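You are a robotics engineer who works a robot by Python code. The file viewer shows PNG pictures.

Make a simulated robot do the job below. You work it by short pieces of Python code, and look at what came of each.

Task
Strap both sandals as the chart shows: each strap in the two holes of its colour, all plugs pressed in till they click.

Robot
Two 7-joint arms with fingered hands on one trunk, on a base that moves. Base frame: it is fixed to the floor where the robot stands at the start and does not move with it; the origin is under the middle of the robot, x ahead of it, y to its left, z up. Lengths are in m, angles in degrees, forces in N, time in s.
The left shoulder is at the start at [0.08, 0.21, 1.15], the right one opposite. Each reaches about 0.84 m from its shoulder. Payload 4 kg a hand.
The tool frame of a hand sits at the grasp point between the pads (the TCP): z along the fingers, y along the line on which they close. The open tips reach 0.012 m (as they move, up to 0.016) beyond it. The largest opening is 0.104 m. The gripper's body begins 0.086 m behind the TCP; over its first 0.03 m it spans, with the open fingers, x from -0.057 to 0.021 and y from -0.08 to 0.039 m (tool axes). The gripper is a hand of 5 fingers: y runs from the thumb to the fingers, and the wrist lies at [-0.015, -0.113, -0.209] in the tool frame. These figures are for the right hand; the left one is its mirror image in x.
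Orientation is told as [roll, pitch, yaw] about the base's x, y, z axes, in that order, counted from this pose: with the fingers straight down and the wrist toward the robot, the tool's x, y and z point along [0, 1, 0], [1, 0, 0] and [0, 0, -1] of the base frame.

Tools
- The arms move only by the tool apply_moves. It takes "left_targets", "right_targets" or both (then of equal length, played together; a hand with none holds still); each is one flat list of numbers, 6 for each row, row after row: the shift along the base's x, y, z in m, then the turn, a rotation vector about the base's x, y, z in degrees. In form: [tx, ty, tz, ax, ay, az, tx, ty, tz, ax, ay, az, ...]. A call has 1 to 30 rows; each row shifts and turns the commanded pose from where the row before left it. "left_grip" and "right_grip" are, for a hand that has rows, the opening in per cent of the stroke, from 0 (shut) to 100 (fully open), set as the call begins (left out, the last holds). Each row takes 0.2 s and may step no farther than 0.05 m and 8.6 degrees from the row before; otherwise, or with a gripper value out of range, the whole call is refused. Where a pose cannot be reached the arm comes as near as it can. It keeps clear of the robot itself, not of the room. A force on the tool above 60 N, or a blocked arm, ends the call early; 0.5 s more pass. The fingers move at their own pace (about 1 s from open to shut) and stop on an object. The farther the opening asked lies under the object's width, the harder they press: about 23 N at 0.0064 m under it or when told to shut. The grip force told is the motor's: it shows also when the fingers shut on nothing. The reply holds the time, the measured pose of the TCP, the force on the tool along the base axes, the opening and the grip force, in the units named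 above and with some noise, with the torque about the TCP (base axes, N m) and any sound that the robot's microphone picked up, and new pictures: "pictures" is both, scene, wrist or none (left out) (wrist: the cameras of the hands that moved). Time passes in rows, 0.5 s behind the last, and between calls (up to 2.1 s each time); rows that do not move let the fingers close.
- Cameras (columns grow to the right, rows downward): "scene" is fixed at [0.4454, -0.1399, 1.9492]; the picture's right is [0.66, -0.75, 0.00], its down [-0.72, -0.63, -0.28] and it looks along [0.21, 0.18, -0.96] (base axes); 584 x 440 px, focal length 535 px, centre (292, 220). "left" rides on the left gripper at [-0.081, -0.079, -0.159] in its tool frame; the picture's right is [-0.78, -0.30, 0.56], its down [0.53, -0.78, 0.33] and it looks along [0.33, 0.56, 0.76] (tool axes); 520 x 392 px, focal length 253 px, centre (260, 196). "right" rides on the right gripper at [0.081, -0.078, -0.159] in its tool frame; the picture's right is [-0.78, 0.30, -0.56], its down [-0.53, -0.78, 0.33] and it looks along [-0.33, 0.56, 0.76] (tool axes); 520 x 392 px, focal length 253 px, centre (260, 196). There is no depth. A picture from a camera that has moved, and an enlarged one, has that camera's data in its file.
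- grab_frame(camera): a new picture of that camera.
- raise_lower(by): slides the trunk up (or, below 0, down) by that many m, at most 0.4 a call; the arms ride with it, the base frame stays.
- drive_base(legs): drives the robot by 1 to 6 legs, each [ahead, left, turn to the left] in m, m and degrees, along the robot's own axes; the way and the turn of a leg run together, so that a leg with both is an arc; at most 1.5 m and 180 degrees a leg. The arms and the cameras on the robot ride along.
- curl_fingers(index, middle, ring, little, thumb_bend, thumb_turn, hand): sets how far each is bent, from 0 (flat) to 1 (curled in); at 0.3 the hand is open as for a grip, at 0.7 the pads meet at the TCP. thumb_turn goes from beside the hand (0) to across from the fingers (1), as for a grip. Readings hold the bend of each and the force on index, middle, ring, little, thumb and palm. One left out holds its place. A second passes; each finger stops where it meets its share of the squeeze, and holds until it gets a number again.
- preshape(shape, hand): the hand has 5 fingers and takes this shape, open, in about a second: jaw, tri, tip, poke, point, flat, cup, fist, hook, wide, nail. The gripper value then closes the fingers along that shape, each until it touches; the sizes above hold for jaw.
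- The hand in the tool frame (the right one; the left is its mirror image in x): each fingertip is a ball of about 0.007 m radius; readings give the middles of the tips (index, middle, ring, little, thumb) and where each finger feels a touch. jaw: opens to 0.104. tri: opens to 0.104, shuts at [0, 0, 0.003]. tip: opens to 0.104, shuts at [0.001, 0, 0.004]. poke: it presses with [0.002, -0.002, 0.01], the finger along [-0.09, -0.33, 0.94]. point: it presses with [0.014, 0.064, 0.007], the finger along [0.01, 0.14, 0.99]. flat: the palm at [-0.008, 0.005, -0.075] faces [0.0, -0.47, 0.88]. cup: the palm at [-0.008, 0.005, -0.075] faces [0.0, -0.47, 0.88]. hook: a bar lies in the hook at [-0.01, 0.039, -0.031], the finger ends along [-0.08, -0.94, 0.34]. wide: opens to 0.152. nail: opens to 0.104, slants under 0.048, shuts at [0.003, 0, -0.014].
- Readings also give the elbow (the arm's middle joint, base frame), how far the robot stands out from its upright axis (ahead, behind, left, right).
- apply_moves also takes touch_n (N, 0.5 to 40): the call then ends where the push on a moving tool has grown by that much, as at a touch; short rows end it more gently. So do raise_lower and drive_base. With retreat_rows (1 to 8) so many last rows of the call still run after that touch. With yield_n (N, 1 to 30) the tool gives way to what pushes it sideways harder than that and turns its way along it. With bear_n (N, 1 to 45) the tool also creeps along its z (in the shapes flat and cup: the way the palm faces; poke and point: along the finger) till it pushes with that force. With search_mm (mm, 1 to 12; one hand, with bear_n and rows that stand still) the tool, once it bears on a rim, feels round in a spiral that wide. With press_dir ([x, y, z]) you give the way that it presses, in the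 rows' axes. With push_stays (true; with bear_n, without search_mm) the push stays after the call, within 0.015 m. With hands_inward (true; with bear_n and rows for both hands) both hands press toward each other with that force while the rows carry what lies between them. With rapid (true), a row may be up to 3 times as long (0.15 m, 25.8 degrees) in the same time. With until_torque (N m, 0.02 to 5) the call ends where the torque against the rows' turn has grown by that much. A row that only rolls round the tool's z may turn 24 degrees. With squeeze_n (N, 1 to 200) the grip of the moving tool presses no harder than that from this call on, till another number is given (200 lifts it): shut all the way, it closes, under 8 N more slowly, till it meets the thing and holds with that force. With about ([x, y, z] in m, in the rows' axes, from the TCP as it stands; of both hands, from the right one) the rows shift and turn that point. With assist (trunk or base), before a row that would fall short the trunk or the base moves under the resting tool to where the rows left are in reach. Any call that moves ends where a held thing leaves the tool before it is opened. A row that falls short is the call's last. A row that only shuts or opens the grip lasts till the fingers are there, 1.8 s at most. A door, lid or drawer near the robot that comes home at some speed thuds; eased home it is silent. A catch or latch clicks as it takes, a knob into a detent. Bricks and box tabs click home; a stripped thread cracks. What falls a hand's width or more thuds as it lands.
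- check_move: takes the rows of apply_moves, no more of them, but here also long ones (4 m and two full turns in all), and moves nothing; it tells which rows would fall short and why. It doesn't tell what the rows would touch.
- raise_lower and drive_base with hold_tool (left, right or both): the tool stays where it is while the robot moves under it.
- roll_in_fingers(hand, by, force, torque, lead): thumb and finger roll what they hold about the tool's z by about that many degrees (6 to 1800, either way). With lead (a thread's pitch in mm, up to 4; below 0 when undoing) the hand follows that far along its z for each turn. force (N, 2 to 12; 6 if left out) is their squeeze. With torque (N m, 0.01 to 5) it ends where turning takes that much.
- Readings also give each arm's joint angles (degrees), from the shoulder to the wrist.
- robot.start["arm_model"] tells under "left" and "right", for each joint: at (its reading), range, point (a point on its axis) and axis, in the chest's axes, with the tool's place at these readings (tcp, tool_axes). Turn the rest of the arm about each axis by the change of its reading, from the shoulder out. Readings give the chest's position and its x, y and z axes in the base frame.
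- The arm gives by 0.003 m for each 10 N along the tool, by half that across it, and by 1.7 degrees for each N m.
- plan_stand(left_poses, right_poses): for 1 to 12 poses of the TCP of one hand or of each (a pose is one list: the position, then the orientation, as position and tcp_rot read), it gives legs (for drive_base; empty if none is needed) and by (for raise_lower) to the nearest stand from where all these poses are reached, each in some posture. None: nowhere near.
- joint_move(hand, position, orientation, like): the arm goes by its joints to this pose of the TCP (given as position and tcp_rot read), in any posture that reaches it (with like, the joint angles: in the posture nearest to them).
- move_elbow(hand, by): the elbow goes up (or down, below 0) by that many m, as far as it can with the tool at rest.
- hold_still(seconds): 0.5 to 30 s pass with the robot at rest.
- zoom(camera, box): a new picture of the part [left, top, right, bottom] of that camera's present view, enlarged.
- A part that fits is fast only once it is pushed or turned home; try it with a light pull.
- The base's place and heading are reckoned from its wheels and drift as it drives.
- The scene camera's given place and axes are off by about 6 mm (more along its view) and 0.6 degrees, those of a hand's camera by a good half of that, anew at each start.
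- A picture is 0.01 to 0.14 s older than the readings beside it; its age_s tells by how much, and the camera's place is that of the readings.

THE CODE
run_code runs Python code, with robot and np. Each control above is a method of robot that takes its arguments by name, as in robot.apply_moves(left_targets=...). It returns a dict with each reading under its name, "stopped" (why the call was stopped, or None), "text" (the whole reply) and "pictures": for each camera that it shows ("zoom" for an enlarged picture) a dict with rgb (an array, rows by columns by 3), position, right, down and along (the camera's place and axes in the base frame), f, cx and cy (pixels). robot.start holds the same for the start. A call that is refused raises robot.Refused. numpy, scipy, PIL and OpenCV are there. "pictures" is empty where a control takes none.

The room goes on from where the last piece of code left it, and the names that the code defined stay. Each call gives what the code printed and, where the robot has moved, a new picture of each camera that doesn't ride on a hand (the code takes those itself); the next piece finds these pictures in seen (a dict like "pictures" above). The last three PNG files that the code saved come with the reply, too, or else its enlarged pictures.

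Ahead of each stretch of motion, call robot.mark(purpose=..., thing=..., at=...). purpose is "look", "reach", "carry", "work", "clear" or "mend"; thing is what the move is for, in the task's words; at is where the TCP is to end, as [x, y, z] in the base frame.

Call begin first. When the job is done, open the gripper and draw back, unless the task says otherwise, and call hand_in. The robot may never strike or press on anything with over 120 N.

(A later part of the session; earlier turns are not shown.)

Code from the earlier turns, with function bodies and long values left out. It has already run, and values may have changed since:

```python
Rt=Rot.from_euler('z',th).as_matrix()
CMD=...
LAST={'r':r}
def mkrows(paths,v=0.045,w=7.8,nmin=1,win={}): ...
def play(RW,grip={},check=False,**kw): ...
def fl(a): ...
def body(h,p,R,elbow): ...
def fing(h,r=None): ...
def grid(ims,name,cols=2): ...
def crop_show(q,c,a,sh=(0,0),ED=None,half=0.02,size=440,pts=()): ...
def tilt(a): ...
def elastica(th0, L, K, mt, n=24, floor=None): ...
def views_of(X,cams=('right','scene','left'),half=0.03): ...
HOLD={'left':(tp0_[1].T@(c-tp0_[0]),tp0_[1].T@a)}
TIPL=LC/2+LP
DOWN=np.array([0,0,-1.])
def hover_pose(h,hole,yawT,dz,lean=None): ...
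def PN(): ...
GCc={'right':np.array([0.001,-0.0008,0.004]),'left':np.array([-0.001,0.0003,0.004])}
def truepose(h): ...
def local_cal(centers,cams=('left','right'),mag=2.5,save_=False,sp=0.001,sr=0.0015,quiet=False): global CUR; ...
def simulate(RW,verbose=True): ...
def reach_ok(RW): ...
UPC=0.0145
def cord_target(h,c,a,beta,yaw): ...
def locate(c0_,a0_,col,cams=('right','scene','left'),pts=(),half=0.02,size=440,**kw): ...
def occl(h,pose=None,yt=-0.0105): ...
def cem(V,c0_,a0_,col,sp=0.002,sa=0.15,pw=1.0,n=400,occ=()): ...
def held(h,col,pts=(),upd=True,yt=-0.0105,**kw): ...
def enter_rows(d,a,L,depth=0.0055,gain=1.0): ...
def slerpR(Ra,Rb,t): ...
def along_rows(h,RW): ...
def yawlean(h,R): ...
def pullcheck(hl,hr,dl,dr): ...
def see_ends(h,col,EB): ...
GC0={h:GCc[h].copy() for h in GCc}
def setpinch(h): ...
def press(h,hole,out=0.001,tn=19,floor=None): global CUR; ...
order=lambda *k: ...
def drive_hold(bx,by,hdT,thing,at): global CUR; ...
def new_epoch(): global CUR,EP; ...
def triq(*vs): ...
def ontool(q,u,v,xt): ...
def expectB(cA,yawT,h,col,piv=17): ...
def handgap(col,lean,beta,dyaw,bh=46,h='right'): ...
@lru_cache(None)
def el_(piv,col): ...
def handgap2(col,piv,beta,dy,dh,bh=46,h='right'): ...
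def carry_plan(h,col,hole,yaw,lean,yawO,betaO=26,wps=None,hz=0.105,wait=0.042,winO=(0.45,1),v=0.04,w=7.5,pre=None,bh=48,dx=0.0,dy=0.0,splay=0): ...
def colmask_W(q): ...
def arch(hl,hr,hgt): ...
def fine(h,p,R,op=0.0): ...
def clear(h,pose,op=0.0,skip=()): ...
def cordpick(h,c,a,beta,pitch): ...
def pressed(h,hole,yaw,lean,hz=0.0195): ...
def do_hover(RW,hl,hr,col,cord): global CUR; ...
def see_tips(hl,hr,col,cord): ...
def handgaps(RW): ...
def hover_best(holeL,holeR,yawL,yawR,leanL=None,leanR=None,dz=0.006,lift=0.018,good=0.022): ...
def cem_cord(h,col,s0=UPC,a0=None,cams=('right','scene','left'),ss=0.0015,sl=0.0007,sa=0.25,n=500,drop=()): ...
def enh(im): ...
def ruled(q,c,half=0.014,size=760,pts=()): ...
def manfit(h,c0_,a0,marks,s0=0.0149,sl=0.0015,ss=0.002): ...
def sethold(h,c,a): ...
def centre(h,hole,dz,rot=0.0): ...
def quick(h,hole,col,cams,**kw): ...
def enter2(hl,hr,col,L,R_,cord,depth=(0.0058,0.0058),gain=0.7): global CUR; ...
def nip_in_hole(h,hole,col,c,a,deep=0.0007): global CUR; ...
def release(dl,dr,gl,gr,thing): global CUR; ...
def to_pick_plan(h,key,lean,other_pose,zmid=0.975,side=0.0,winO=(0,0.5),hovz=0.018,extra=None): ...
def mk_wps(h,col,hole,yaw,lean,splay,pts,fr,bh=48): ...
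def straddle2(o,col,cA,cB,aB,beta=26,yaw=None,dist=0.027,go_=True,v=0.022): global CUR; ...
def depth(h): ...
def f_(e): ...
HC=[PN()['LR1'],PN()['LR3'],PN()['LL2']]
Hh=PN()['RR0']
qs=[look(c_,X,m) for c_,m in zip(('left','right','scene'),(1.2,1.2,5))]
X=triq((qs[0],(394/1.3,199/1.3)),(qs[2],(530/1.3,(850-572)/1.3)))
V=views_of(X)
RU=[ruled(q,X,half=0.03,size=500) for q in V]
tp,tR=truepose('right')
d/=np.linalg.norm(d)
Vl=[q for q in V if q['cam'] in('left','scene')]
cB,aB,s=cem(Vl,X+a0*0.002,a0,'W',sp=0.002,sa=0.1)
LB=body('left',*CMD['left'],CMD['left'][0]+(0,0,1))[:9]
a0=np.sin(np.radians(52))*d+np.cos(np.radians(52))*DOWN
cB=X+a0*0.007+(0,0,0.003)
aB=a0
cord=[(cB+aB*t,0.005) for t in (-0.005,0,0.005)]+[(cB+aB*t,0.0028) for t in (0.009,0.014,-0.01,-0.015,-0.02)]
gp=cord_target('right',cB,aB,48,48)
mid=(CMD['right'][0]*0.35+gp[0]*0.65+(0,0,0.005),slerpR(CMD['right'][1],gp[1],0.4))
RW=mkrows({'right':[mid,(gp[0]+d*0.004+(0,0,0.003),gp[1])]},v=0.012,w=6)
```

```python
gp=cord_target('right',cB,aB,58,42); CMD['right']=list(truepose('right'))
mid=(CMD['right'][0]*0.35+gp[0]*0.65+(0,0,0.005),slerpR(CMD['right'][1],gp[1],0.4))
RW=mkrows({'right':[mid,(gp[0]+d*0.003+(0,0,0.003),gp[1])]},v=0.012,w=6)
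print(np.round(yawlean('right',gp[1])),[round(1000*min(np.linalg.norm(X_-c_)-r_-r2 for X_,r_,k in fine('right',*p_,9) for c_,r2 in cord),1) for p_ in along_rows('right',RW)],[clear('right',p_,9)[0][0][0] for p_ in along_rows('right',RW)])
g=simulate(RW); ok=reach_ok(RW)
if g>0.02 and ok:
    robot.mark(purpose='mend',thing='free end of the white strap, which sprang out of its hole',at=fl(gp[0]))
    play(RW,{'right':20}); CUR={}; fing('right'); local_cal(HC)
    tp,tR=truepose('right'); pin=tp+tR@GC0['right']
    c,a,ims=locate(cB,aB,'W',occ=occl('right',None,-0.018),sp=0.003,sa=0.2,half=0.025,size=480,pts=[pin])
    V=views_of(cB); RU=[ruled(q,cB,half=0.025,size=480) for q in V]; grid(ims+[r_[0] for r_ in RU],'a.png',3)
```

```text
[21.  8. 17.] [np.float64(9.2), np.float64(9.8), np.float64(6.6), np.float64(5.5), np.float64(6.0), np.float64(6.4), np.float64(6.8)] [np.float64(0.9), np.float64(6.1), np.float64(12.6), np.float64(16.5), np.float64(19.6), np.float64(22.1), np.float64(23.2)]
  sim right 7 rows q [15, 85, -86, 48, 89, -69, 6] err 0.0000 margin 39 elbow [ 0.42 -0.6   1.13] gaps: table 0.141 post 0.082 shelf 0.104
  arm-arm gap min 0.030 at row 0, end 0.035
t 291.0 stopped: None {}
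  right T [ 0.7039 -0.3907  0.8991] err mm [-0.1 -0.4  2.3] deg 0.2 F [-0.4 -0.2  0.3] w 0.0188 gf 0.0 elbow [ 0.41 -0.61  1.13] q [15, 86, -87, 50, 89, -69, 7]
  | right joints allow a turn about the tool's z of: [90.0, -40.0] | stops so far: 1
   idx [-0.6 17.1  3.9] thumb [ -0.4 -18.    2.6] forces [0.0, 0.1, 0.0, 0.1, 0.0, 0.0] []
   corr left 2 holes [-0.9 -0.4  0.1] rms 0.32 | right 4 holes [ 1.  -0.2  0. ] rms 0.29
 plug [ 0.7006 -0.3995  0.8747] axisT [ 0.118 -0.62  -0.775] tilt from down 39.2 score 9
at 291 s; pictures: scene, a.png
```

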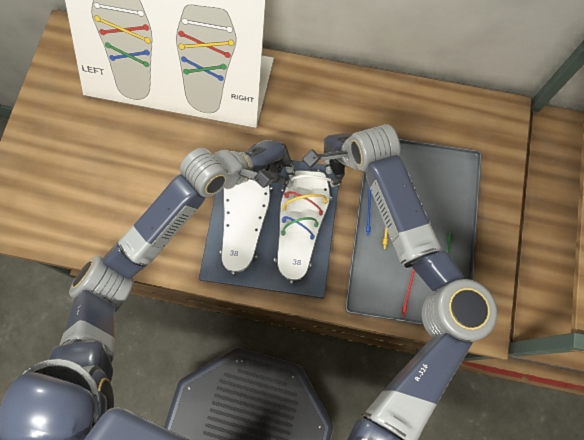

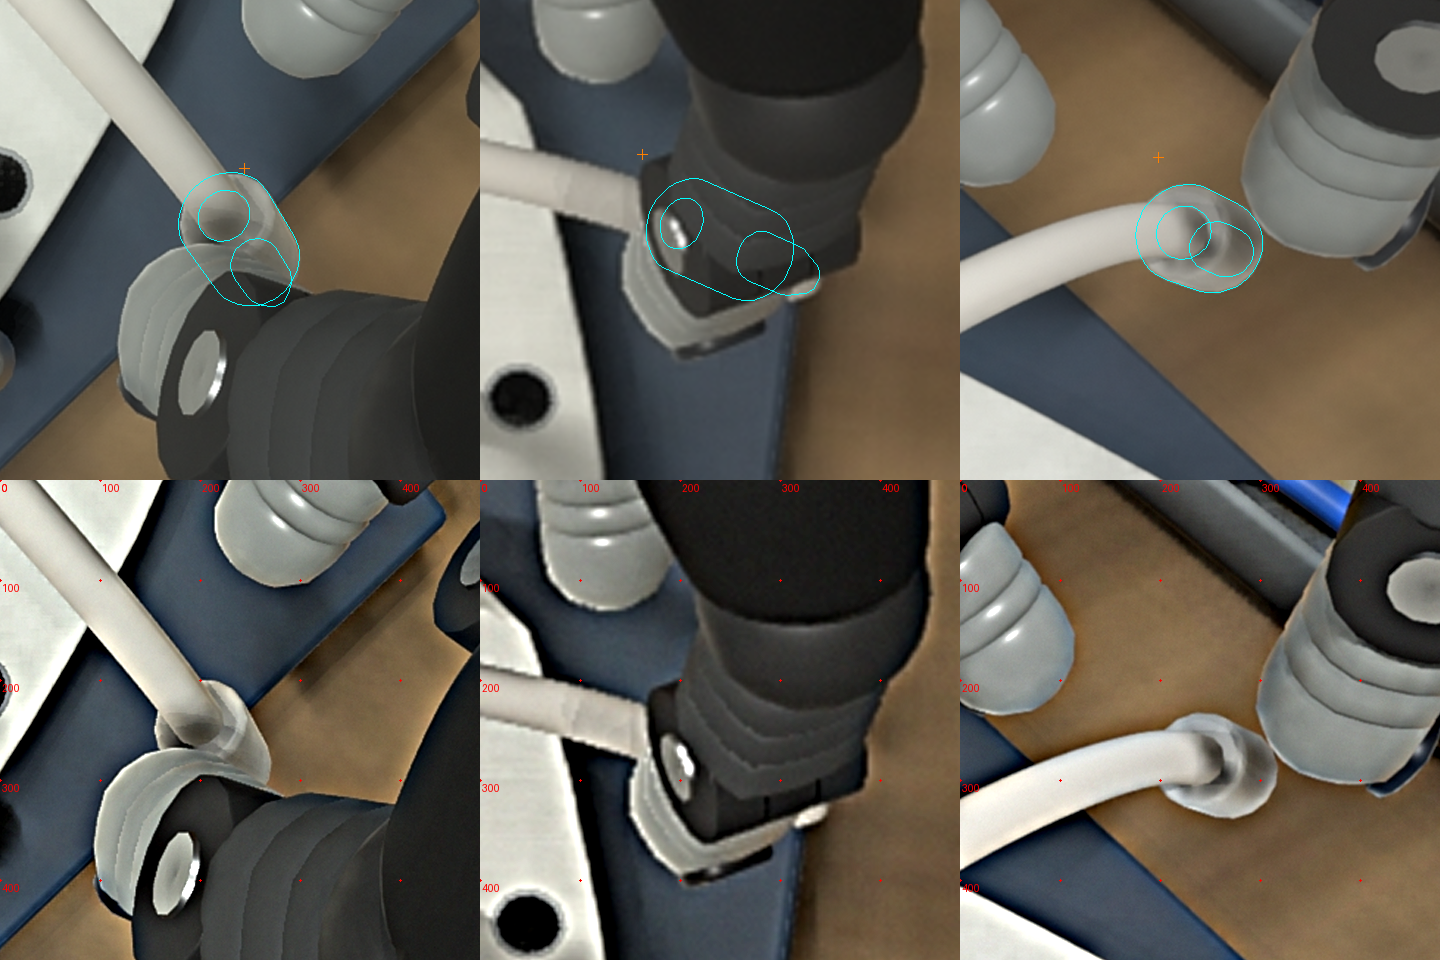

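```python
h='right'; tp,tR=truepose(h); perp=-d-(-d@a)*a; perp/=np.linalg.norm(perp)
e=c-UPC*a+perp*0.0008-(tp+tR@GCc[h]); print((Rt.T@e*1000).round(1))
play({h:np.array([np.r_[e*0.6,0,0,0],np.r_[e*0.4,0,0,0]])},{h:15}); CUR={}; local_cal(HC)
c,a,ims=locate(c,a,'W',occ=occl('right',None,-0.016),sp=0.001,sa=0.08,half=0.02,size=480)
tp,tR=truepose(h); pin=tp+tR@GCc[h]; e=c-UPC*a-pin; print('cord - pinch tool',(tR.T@e*1000).round(1),'axis in tool',(tR.T@a).round(2),'T',(Rt.T@e*1000).round(1))
grid(ims+[crop_show(q,c-UPC*a,None,pts=[pin,c-UPC*a],size=480) for q in views_of(c-UPC*a)],'a.png',3)
```

```text
[-2.3 -0.1 -9.1]
t 291.6 stopped: None {}
  right T [ 0.6996 -0.3933  0.8873] err mm [-2.1 -2.9 -0.4] deg 0.2 F [-0.5  0.1  0.8] w 0.0164 gf 0.1 elbow [ 0.41 -0.61  1.12] q [15, 84, -87, 50, 88, -68, 7]
  | right joints allow a turn about the tool's z of: [90.0, -40.0] | stops so far: 1
   corr left 2 holes [-0.9 -0.3  0.1] rms 0.31 | right 4 holes [-0.3  0.1 -0.3] rms 0.17
 plug [ 0.6993 -0.3997  0.8747] axisT [ 0.138 -0.596 -0.791] tilt from down 37.7 score 7
cord - pinch tool [-0.1 -1.9 -0.8] axis in tool [-0.71  0.13  0.7 ] T [-1.4 -0.8  1.3]
at 292 s; pictures: scene, a.png
```

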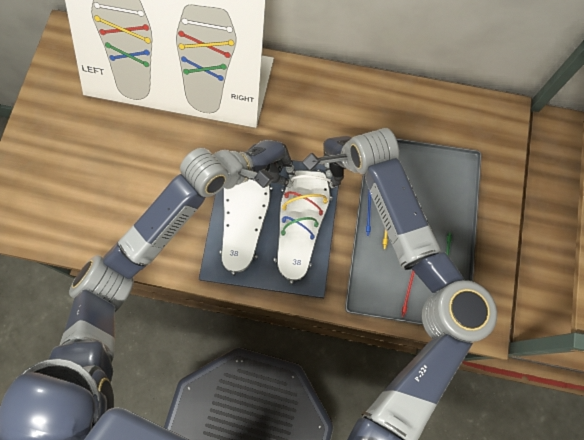

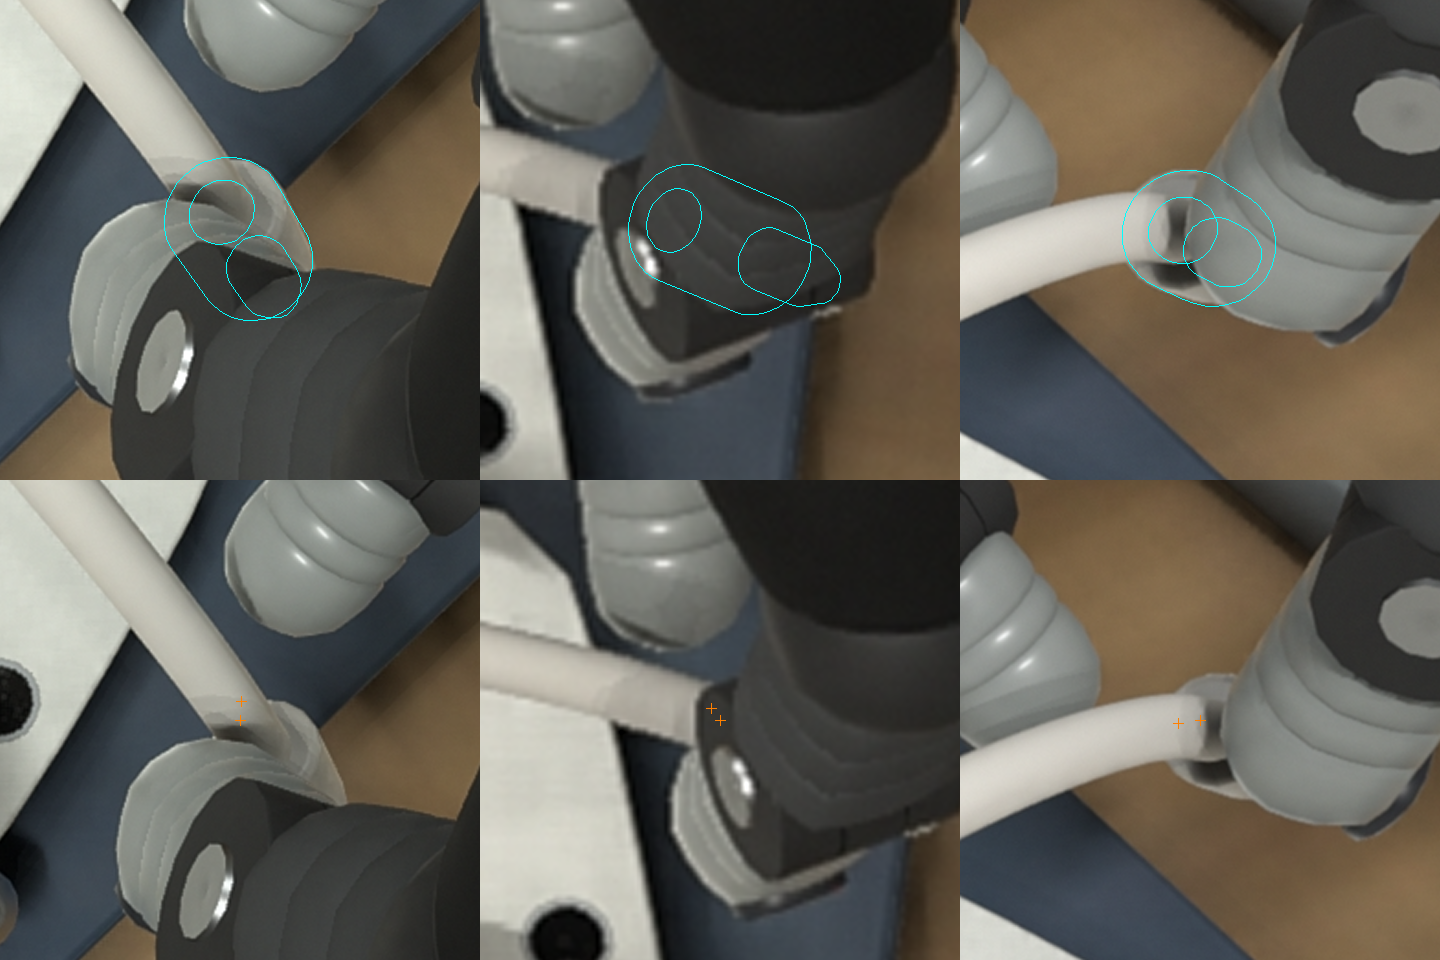

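```python
play({h:np.array([np.r_[tR[:,1]*-0.0014,0,0,0],np.zeros(6),np.zeros(6)])},{h:0},squeeze_n=6); CUR={}; fing(h); local_cal(HC); setpinch(h)
tp,tR=truepose(h); at=tR.T@a; HOLD[h]=(GCc[h]+UPC*at,at)
c,a,ims=held(h,'W',yt=-0.009,sp=0.001,sa=0.1,upd=False); pin=tp+tR@GCc[h]
grid(ims+[crop_show(q,pin,None,pts=[pin],size=440) for q in views_of(pin)],'a.png',3)
```

```text
t 292.7 stopped: None {}
  right T [ 0.6993 -0.3917  0.8889] err mm [-1.1 -0.8  0.8] deg 0.2 F [0.1 0.2 0.3] w 0.0002 gf 0.1 elbow [ 0.41 -0.61  1.13] q [16, 85, -89, 51, 90, -67, 8]
  | right joints allow a turn about the tool's z of: [90.0, -40.0] | stops so far: 1
   idx [1.6 7.  4.8] thumb [-0.5 -9.8  4.3] forces [0.0, 0.0, 0.0, 0.1, 0.1, 0.0] []
   corr left 2 holes [-0.8 -0.4  0.2] rms 0.32 | right 4 holes [ 1.5 -0.1  1.2] rms 0.54
   pinch y right -1.3
 plug [ 0.698  -0.4001  0.8735] axisT [ 0.143 -0.585 -0.798] tilt from down 37.0 score 1
   in tool [-9.3 -0.8 14.7] [-0.699  0.137  0.702] beta 45
at 293 s; pictures: scene, a.png
```

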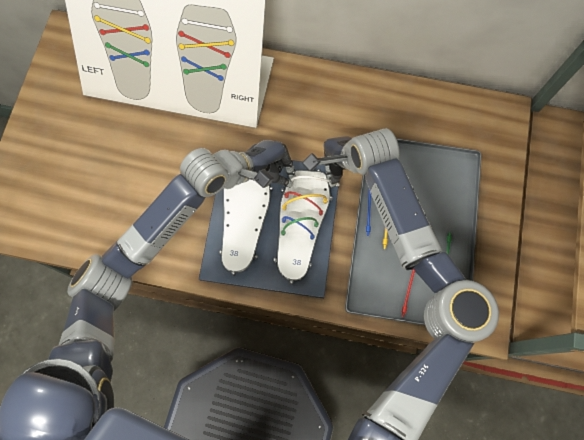

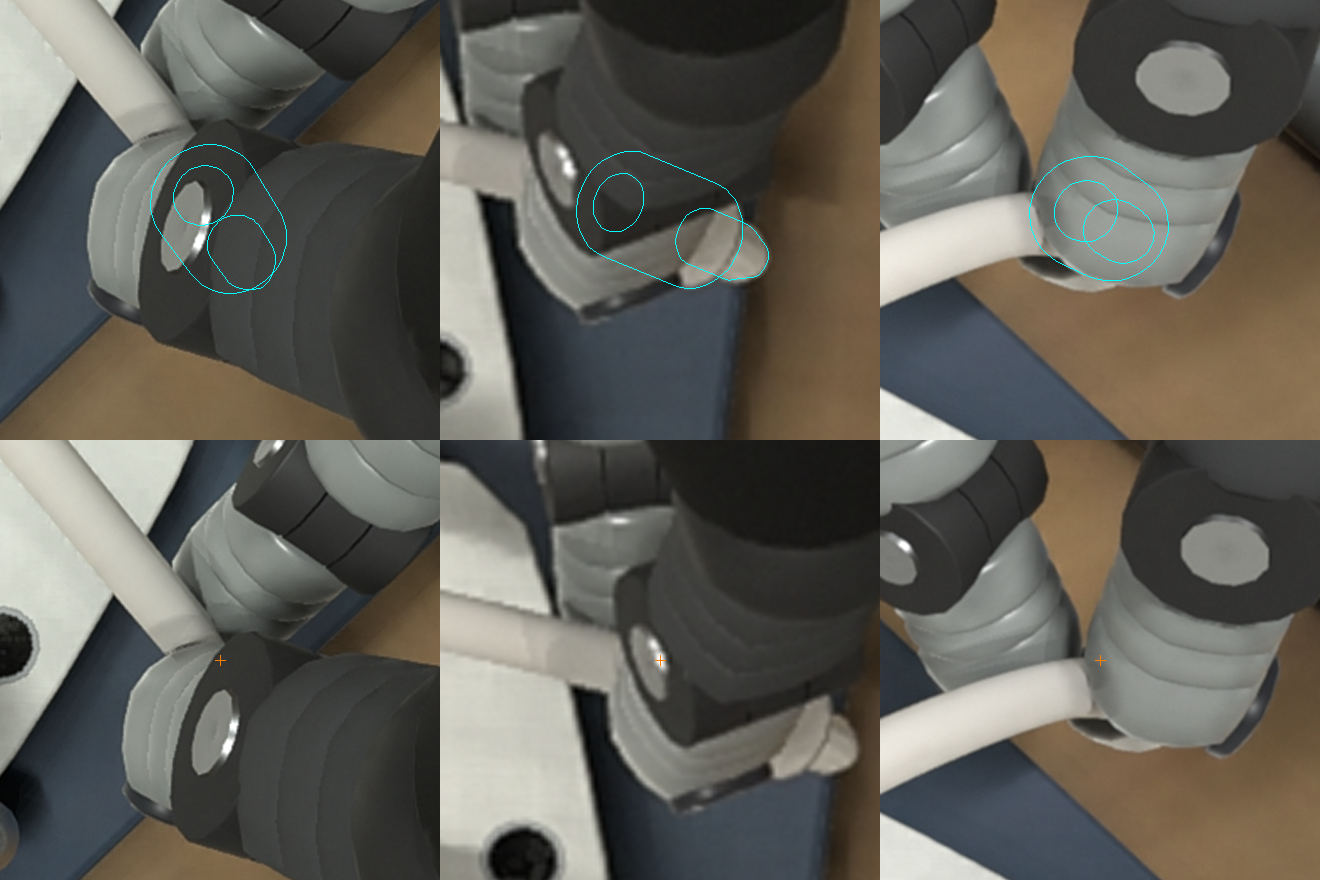

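```python
at=np.array([-0.70,0.08,0.71]); at/=np.linalg.norm(at); HOLD[h]=(GCc[h]+UPC*at+0.0012*np.array([0.71,0,0.70]),at)
CMD[h]=list(truepose(h)); H_=hover_pose(h,'RR0',22,0.006)
mid=((CMD[h][0]+H_[0])/2+(0,0,0.004),slerpR(CMD[h][1],H_[1],0.5))
RW=mkrows({h:[mid,H_]},v=0.012,w=6)
print(np.round(yawlean(h,H_[1])),[(Rt.T@(p+R@(HOLD[h][0]+TIPL*HOLD[h][1]))).round(3).tolist() for p,R in along_rows(h,RW)],[clear(h,p_)[0][0][0] for p_ in along_rows(h,RW)])
g=simulate(RW); ok=reach_ok(RW)
if g>0.02 and ok:
    robot.mark(purpose='mend',thing='bring the white plug back over its hole',at=fl(H_[0]))
    play(RW); CUR={}; fing(h); local_cal(HC)
    c,a,V,im=quick(h,'RR0','W',('left','right','scene'))
    RU=[ruled(q,c,half=0.018,size=480) for q in V]
    grid([crop_show(q,c,a,pts=[Hh],size=480,half=0.018) for q in V]+[r_[0] for r_ in RU],'a.png',3)
```

```text
[17. 44.  6.] [[0.699, -0.407, 0.86], [0.697, -0.404, 0.86], [0.695, -0.4, 0.861], [0.693, -0.396, 0.861], [0.692, -0.391, 0.86], [0.69, -0.387, 0.859], [0.689, -0.383, 0.858], [0.688, -0.381, 0.858]] [np.float64(23.4), np.float64(22.2), np.float64(20.7), np.float64(19.1), np.float64(17.3), np.float64(15.4), np.float64(14.0), np.float64(13.3)]
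  sim right 8 rows q [27, 68, -72, 48, 110, -63, -7] err 0.0000 margin 40 elbow [ 0.36 -0.64  1.04] gaps: table 0.120 post 0.074 shelf 0.095
  arm-arm gap min 0.038 at row 0, end 0.043
t 295.3 stopped: None {}
  right T [ 0.69   -0.3859  0.8917] err mm [-1.1 -0.6  0.5] deg 0.5 F [ 0.6 -0.5  0. ] w 0.0002 gf 6.0 elbow [ 0.36 -0.65  1.04] q [27, 68, -72, 49, 109, -63, -5]
  | right joints allow a turn about the tool's z of: [100.0, -40.0] | stops so far: 1
   idx [1.6 7.  4.8] thumb [ 0.4 -7.7  3.3] forces [0.0, 0.1, 0.0, 0.1, 0.0, 0.1] []
   corr left 2 holes [-0.8 -0.3  0.1] rms 0.31 | right 7 holes [0.4 0.5 0.6] rms 0.24
   right predicted tip [-0.   0.1  6.5] fit tip [1.  1.8 5.1] axisT [ 0.043 -0.058 -0.997] tilt from down 4.1 5
at 295 s; pictures: scene, a.png
```

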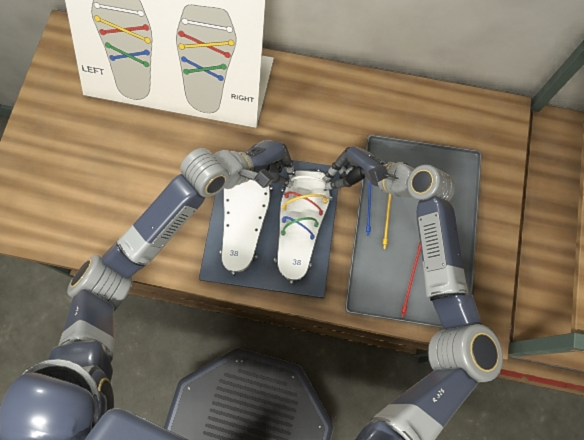

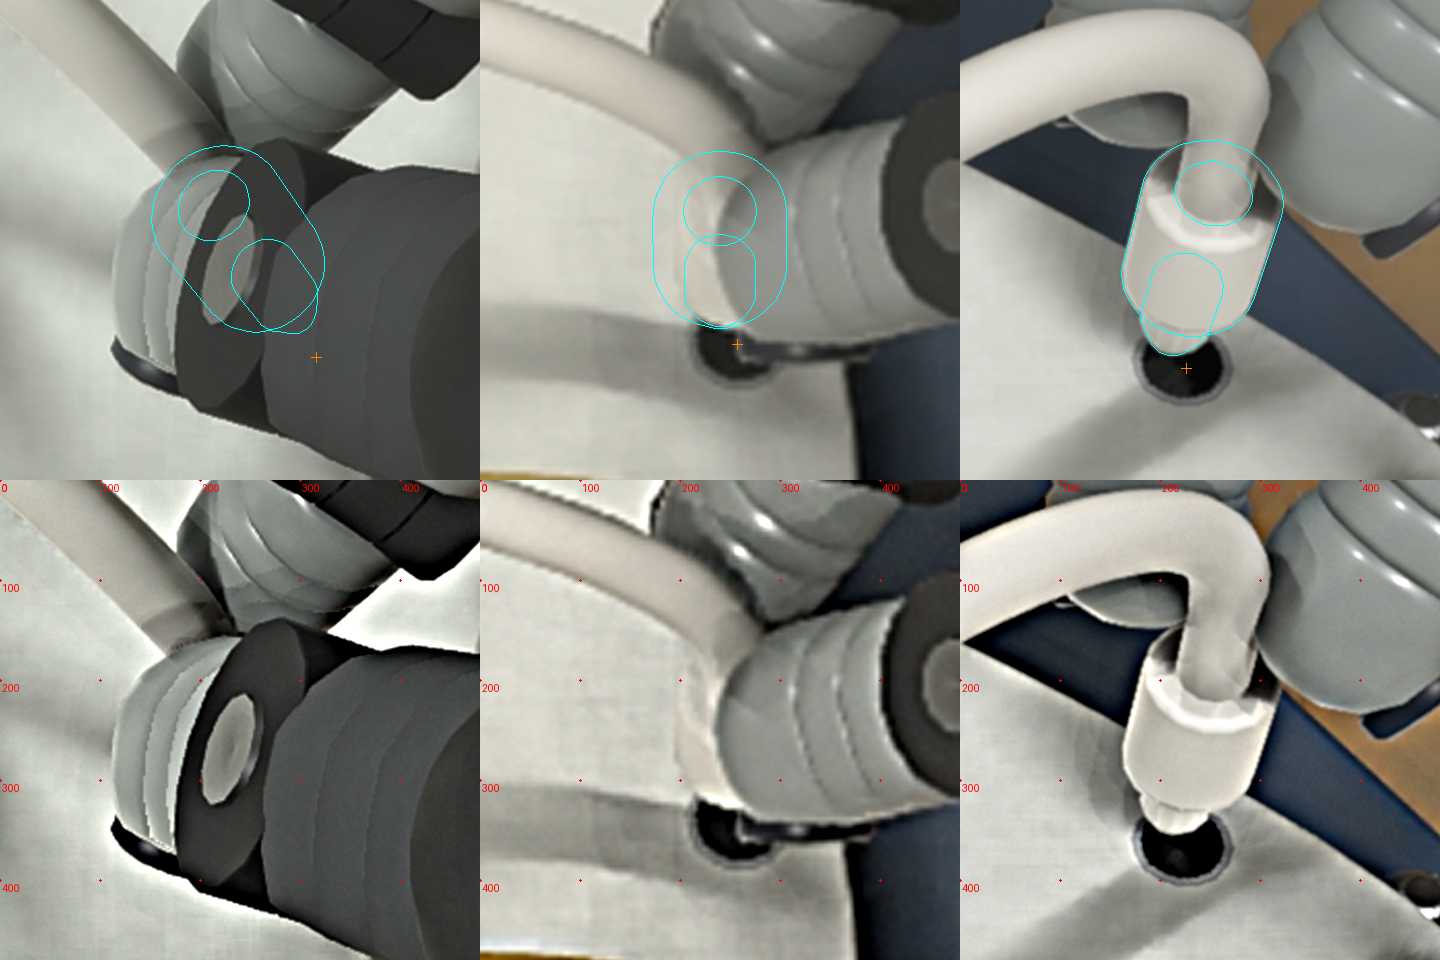

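```python
setpinch(h)
marks=[(RU[1][1],{'collar':[(197,230),(197,280),(207,312),(228,326)]}),
       (RU[2][1],{'collar':[(1141-960,690-480),(1125-960,750-480),(1127-960,775-480),(1278-960,700-480),(1262-960,750-480),(1245-960,790-480),(1200-960,811-480),(1160-960,650-480)],'pin':[(1141-960,805-480),(1148-960,824-480),(1175-960,834-480),(1200-960,826-480),(1210-960,812-480)]})]
c2,a2=manfit(h,c,a,marks,sl=0.002); print((Rt.T@(c2+TIPL*a2-Hh)*1000).round(1))
tp,tR=truepose(h); e=c2-UPC*a2-(tp+tR@GCc[h]); print('cord-pinch tool',(tR.T@e*1000).round(1),(Rt.T@e*1000).round(1))
grid([crop_show(q,c2,a2,pts=[Hh,tp+tR@GCc[h]],size=480,half=0.018) for q in V],'a.png',3)
```

```text
pinch y right -0.3
   right [ 0.6893 -0.3805  0.871 ] axisT [ 0.042 -0.025 -0.999] tilt from down 2.8 beta 47 res [-0.2 -1.   1.4  0.9 -0.3 -0.5  0.5 -1.9 -0.8 -0.9 -1.5 -2.2  0.5  0.4
 -1.   1.   0.6  1.8  1.  -0.6  0. ] tip sd mm [0.2 0.3 0.5]
[2.  0.6 2.4]
cord-pinch tool [-1.3  0.2  4.4] [-0.9  2.  -4. ]
at 295 s; pictures: a.png
```

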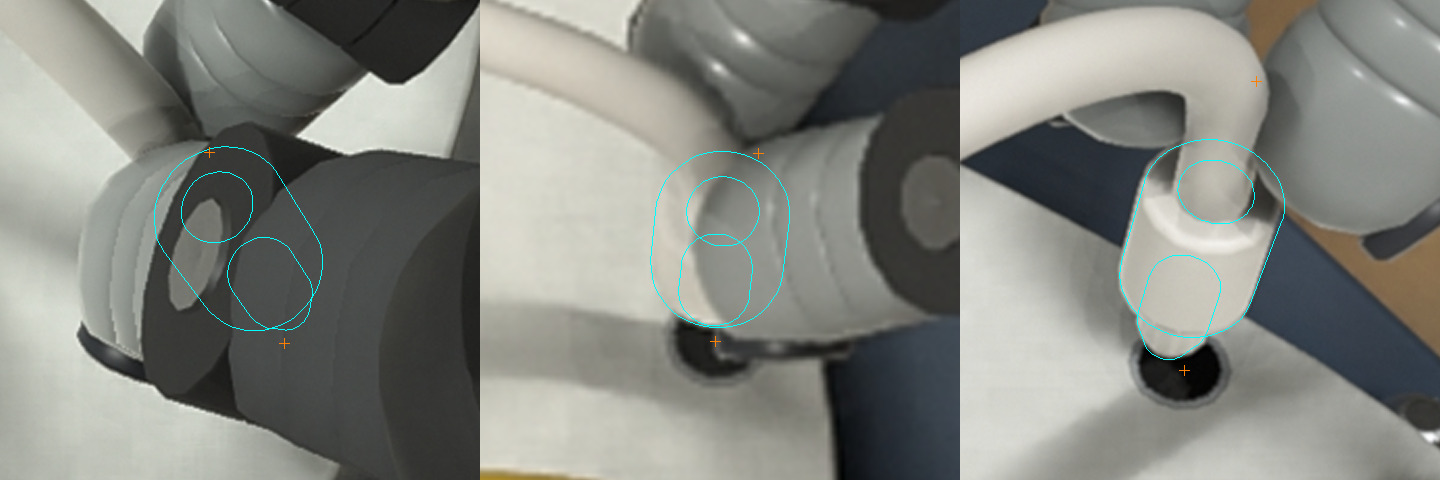

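```python
sethold(h,c2,a2); d_=(c2+TIPL*a2-Hh)*(0.8,0.8,1); d_[2]=0.003
rows=enter_rows(d_,a2,0.033,0.0058,0.7); print((rows[:,:3]@Rt*1000).round(1))
robot.mark(purpose='work',thing='put the white plug into its hole',at=fl(Hh+(0,0,0.028)))
r=play({h:rows},touch_n=4.5); CUR={}; local_cal(HC); fing(h); ims=[]
for h_,k in (('left','RL0'),('right','RR0')):
    tp,tR=truepose(h_); H2=PN()[k]
    print('  ',h_,'pinch-hole',(Rt.T@(tp+tR@GCc[h_]-H2)*1000).round(1),LAST['r'][h_+'_contact_force'])
    ims+=[crop_show(q,H2+(0,0,0.0127),DOWN,pts=[H2,tp+tR@GCc[h_]],size=480,half=0.018) for q in views_of(H2+(0,0,0.0127))]
grid(ims,'a.png',3)
```

```text
[[-1.1 -0.3 -0.4]
 [-0.5 -0.1 -0.6]
 [ 0.   0.  -2. ]
 [ 0.   0.  -2.5]
 [ 0.5 -0.3 -1.6]
 [ 0.5 -0.3 -1.6]]
t 296.8 stopped: None {}
  right T [ 0.6898 -0.3858  0.8842] err mm [-0.7  0.5  1.8] deg 0.4 F [-0.1 -0.4  4.2] w 0.0002 gf 5.9 elbow [ 0.36 -0.65  1.03] q [27, 68, -72, 49, 109, -62, -6]
  | right joints allow a turn about the tool's z of: [100.0, -40.0] | stops so far: 1
   corr left 2 holes [-0.8 -0.4  0.1] rms 0.31 | right 7 holes [ 1.3 -0.7  1.1] rms 0.47
   idx [1.6 7.  4.8] thumb [-0.3 -8.9  4.3] forces [0.0, 0.0, 0.0, 0.0, 0.0, 0.0] []
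   left pinch-hole [ 0.8  0.6 28.1] [0.6, -0.4, 2.4]
   right pinch-hole [ 0.4 -0.9 30.2] [0.1, -0.4, 4.2]
at 297 s; pictures: scene, a.png
```

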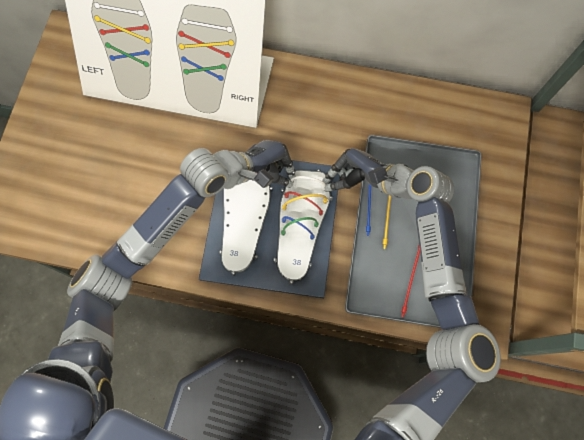

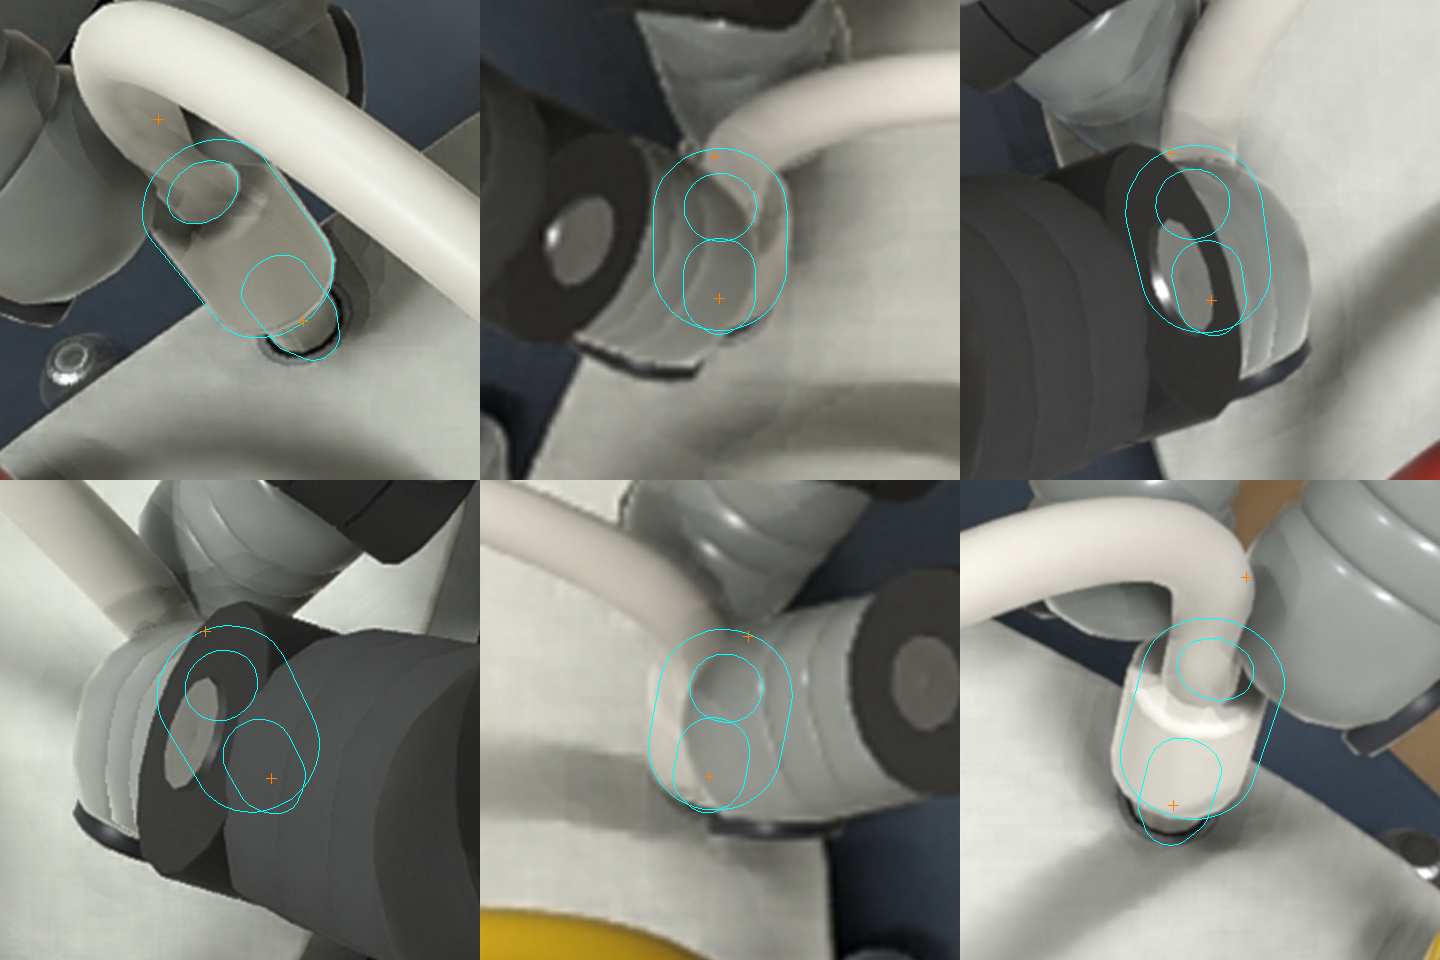

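```python
r=press('left','RL0',out=-0.0006); print(r['text'][-200:])
```

```text
pinch - hole [ 0.8  0.6 28.1]
t 299.1 stopped: None {'heard': 'snap'}
  left T [ 0.69   -0.305   0.8741] err mm [ 0.9 -1.5  4.5] deg 0.4 F [-0.1  0.6 10.5] w 0.0 gf 6.2 elbow [0.39 0.02 0.94] q [24, 47, -52, 78, 48, -62, 30]
  | left joints allow a turn about the tool's z of: [90.0, -120.0] | heard: snap | stops so far: 1
   idx [-1.7  7.   5.1] thumb [ 0.1 -9.3  4.2] forces [0.0, 0.0, 0.0, 0.0, 0.1, 0.0] []
   pressed 14.4 mm; pinch - hole [ 1.2 -0.6 18.8]

stands out: [0.687, 0.27, 0.384, 0.424]
chest position: [0.2199, -0.1633, 1.1545]
chest axes: [[0.8937, 0.4487, -0.0014], [-0.4487, 0.8937, 0.0002], [0.0013, 0.0005, 1.0]]
heard: snap
stops so far: 1
at 301 s; pictures: scene, a.png
```

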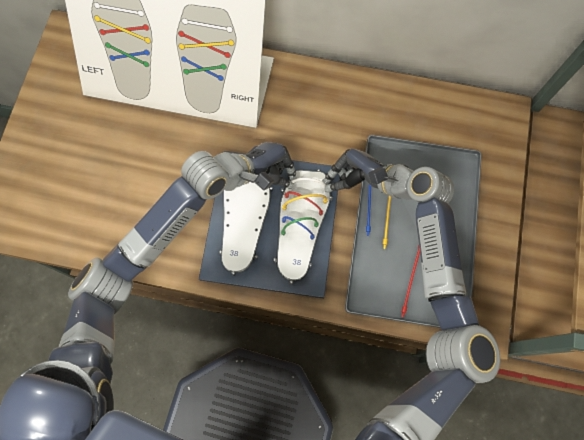

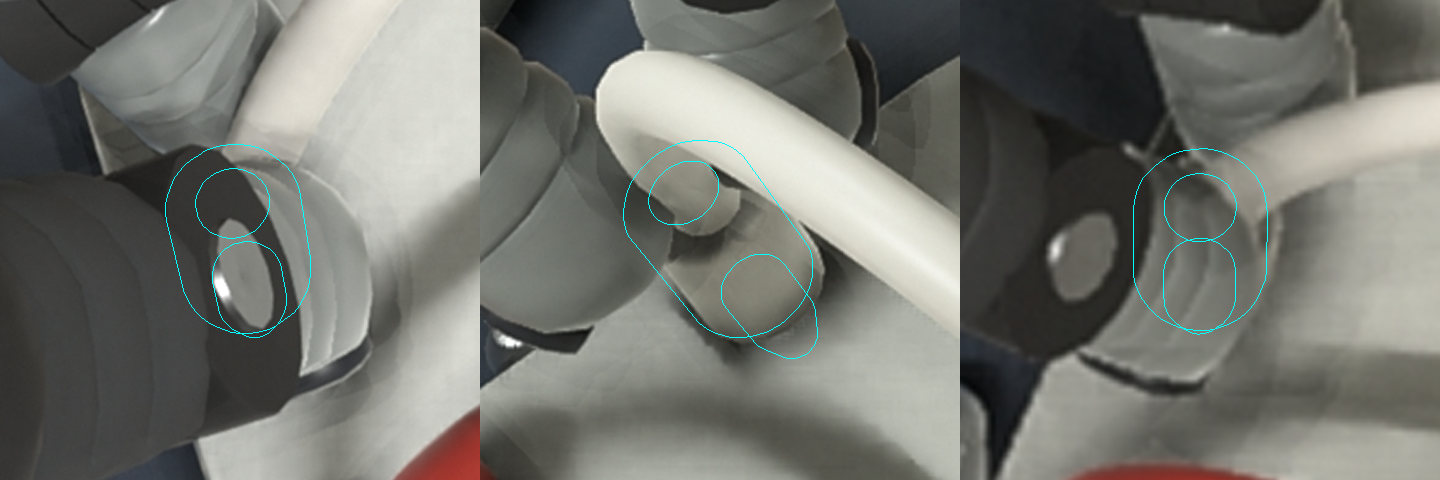

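```python
r=press('right','RR0',out=0.0008); print(r['text'][-120:])
```

```text
pinch - hole [-0.  -0.9 30.1]
t 303.8 stopped: None {'heard': 'snap'}
  right T [ 0.6918 -0.3873  0.8716] err mm [ 1.1 -1.1  7.2] deg 0.8 F [ 2.1 -0.6 13.1] w 0.0002 gf 6.1 elbow [ 0.36 -0.64  1.03] q [26, 66, -71, 46, 109, -62, -9]
  | right joints allow a turn about the tool's z of: [100.0, -30.0] | heard: snap | stops so far: 1
   idx [1.7 3.6 3.6] thumb [ 3.1 -9.5  4.4] forces [0.6, 0.0, 0.0, 0.0, 0.0, 0.1] [('right_touch', [[-0.001, 0.0013, 0.0088], None, None, None, None])]
   pressed 18.0 mm; pinch - hole [ 2.6 -2.2 17.3]
4]
chest axes: [[0.8937, 0.4486, -0.0007], [-0.4486, 0.8937, 0.0002], [0.0007, 0.0002, 1.0]]
heard: snap
stops so far: 1
at 304 s; pictures: scene, a.png
```

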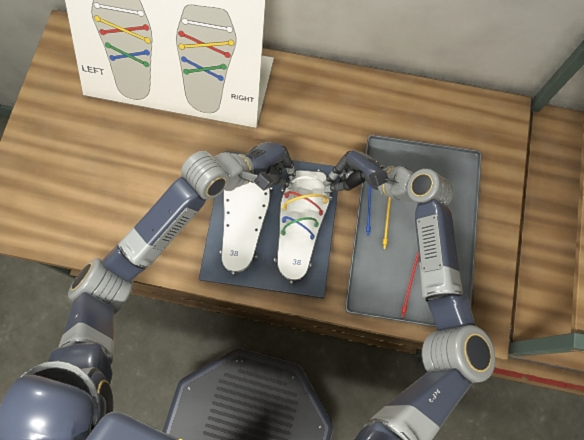

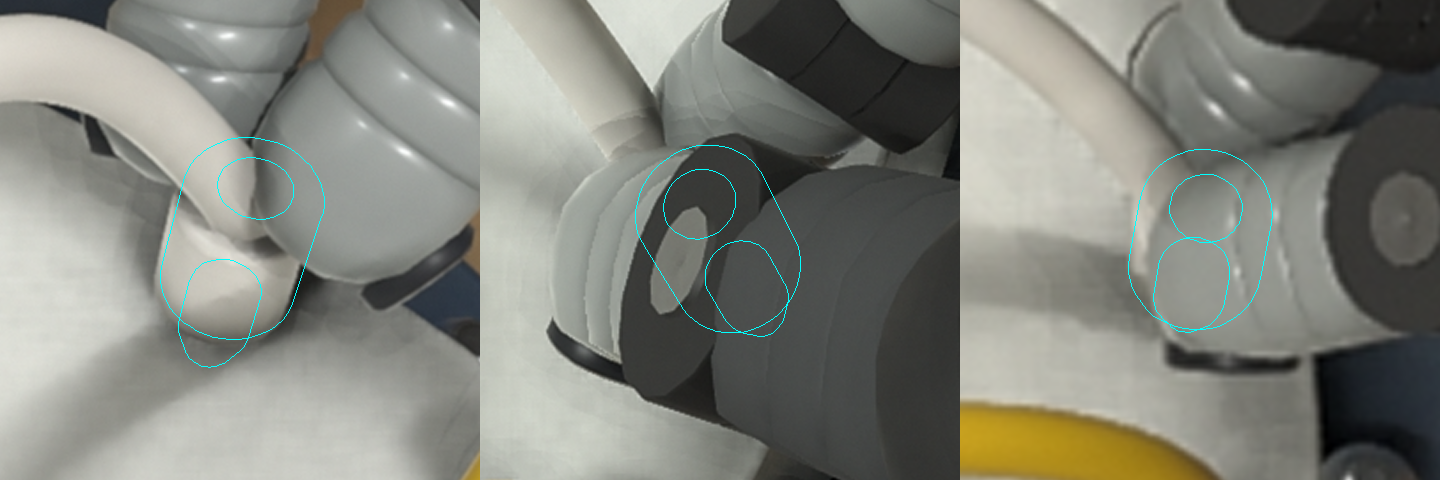

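```python
r=pullcheck('RL0','RR0',0.0095,0.0125); fing('left'); fing('right')
```

```text
t 305.1 stopped: None {}
  left T [ 0.6893 -0.3047  0.8771] err mm [ 0.1 -1.1 -2. ] deg 0.3 F [0.2 1.9 0.3] w 0.0 gf 6.2 elbow [0.39 0.02 0.94] q [24, 47, -51, 79, 47, -64, 31]
  right T [ 0.6909 -0.3874  0.875 ] err mm [ 0.1 -1.2 -1.9] deg 0.6 F [ 1.2 -3.4 -0.9] w 0.0002 gf 6.3 elbow [ 0.36 -0.64  1.03] q [27, 67, -71, 48, 108, -63, -7]
  | left joints allow a turn about the tool's z of: [90.0, -120.0] | right joints allow a turn about the tool's z of: [100.0, -40.0] | stops so far: 1
   mean F [-0.96, 0.63, 0.97] [2.11, -1.97, -1.1]
   left pinch-hole [ 1.3 -0.4 21.5]
   right pinch-hole [ 1.9 -3.5 21.7]
   idx [-1.2  7.1  5. ] thumb [  0.2 -10.2   4.3] forces [0.0, 0.0, 0.1, 0.0, 0.0, 0.0] []
   idx [1.8 5.2 4. ] thumb [ 4.4 -7.7  5. ] forces [0.1, 0.0, 0.0, 0.0, 0.1, 0.1] []
at 305 s; pictures: scene, a.png
```

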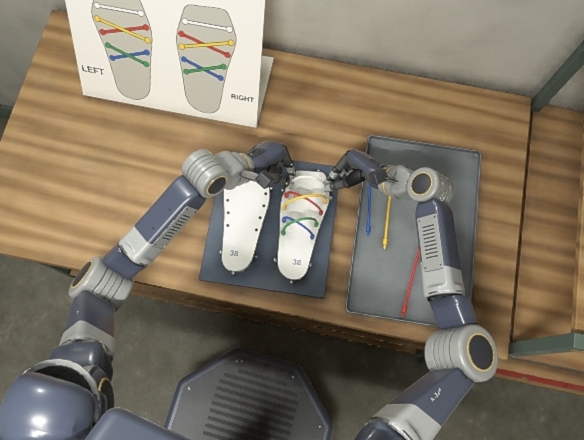

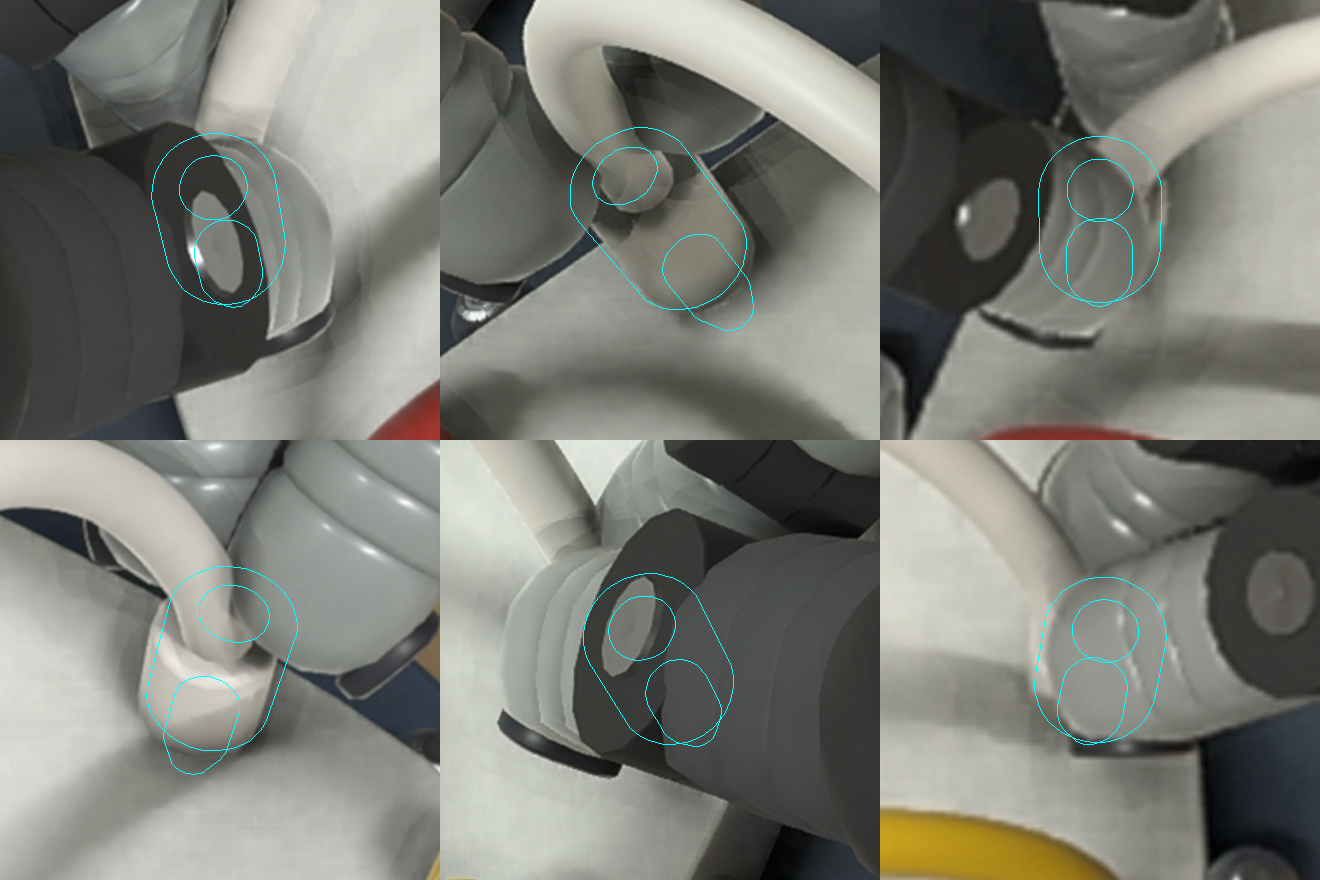

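```python
r=pullcheck('RL0','RR0',0.004,0.002)
```

```text
t 306.4 stopped: None {}
  left T [ 0.6892 -0.304   0.8806] err mm [-0.  -0.4 -2.5] deg 0.3 F [ 0.  2. -1.] w 0.0 gf 5.8 elbow [0.39 0.02 0.94] q [24, 48, -51, 79, 47, -64, 31]
  right T [ 0.6916 -0.3869  0.8788] err mm [ 0.8 -0.7 -0.1] deg 0.5 F [-0.7 -2.7  0.2] w 0.0002 gf 5.7 elbow [ 0.36 -0.64  1.03] q [27, 67, -71, 48, 108, -63, -7]
  | left joints allow a turn about the tool's z of: [100.0, -120.0] | right joints allow a turn about the tool's z of: [100.0, -40.0] | stops so far: 1
   mean F [-1.6, 1.12, -1.13] [1.13, -1.4, -0.68]
   left pinch-hole [ 0.7 -0.1 26.6]
   right pinch-hole [ 2.1 -2.6 25.4]
at 306 s; pictures: scene, a.png
```

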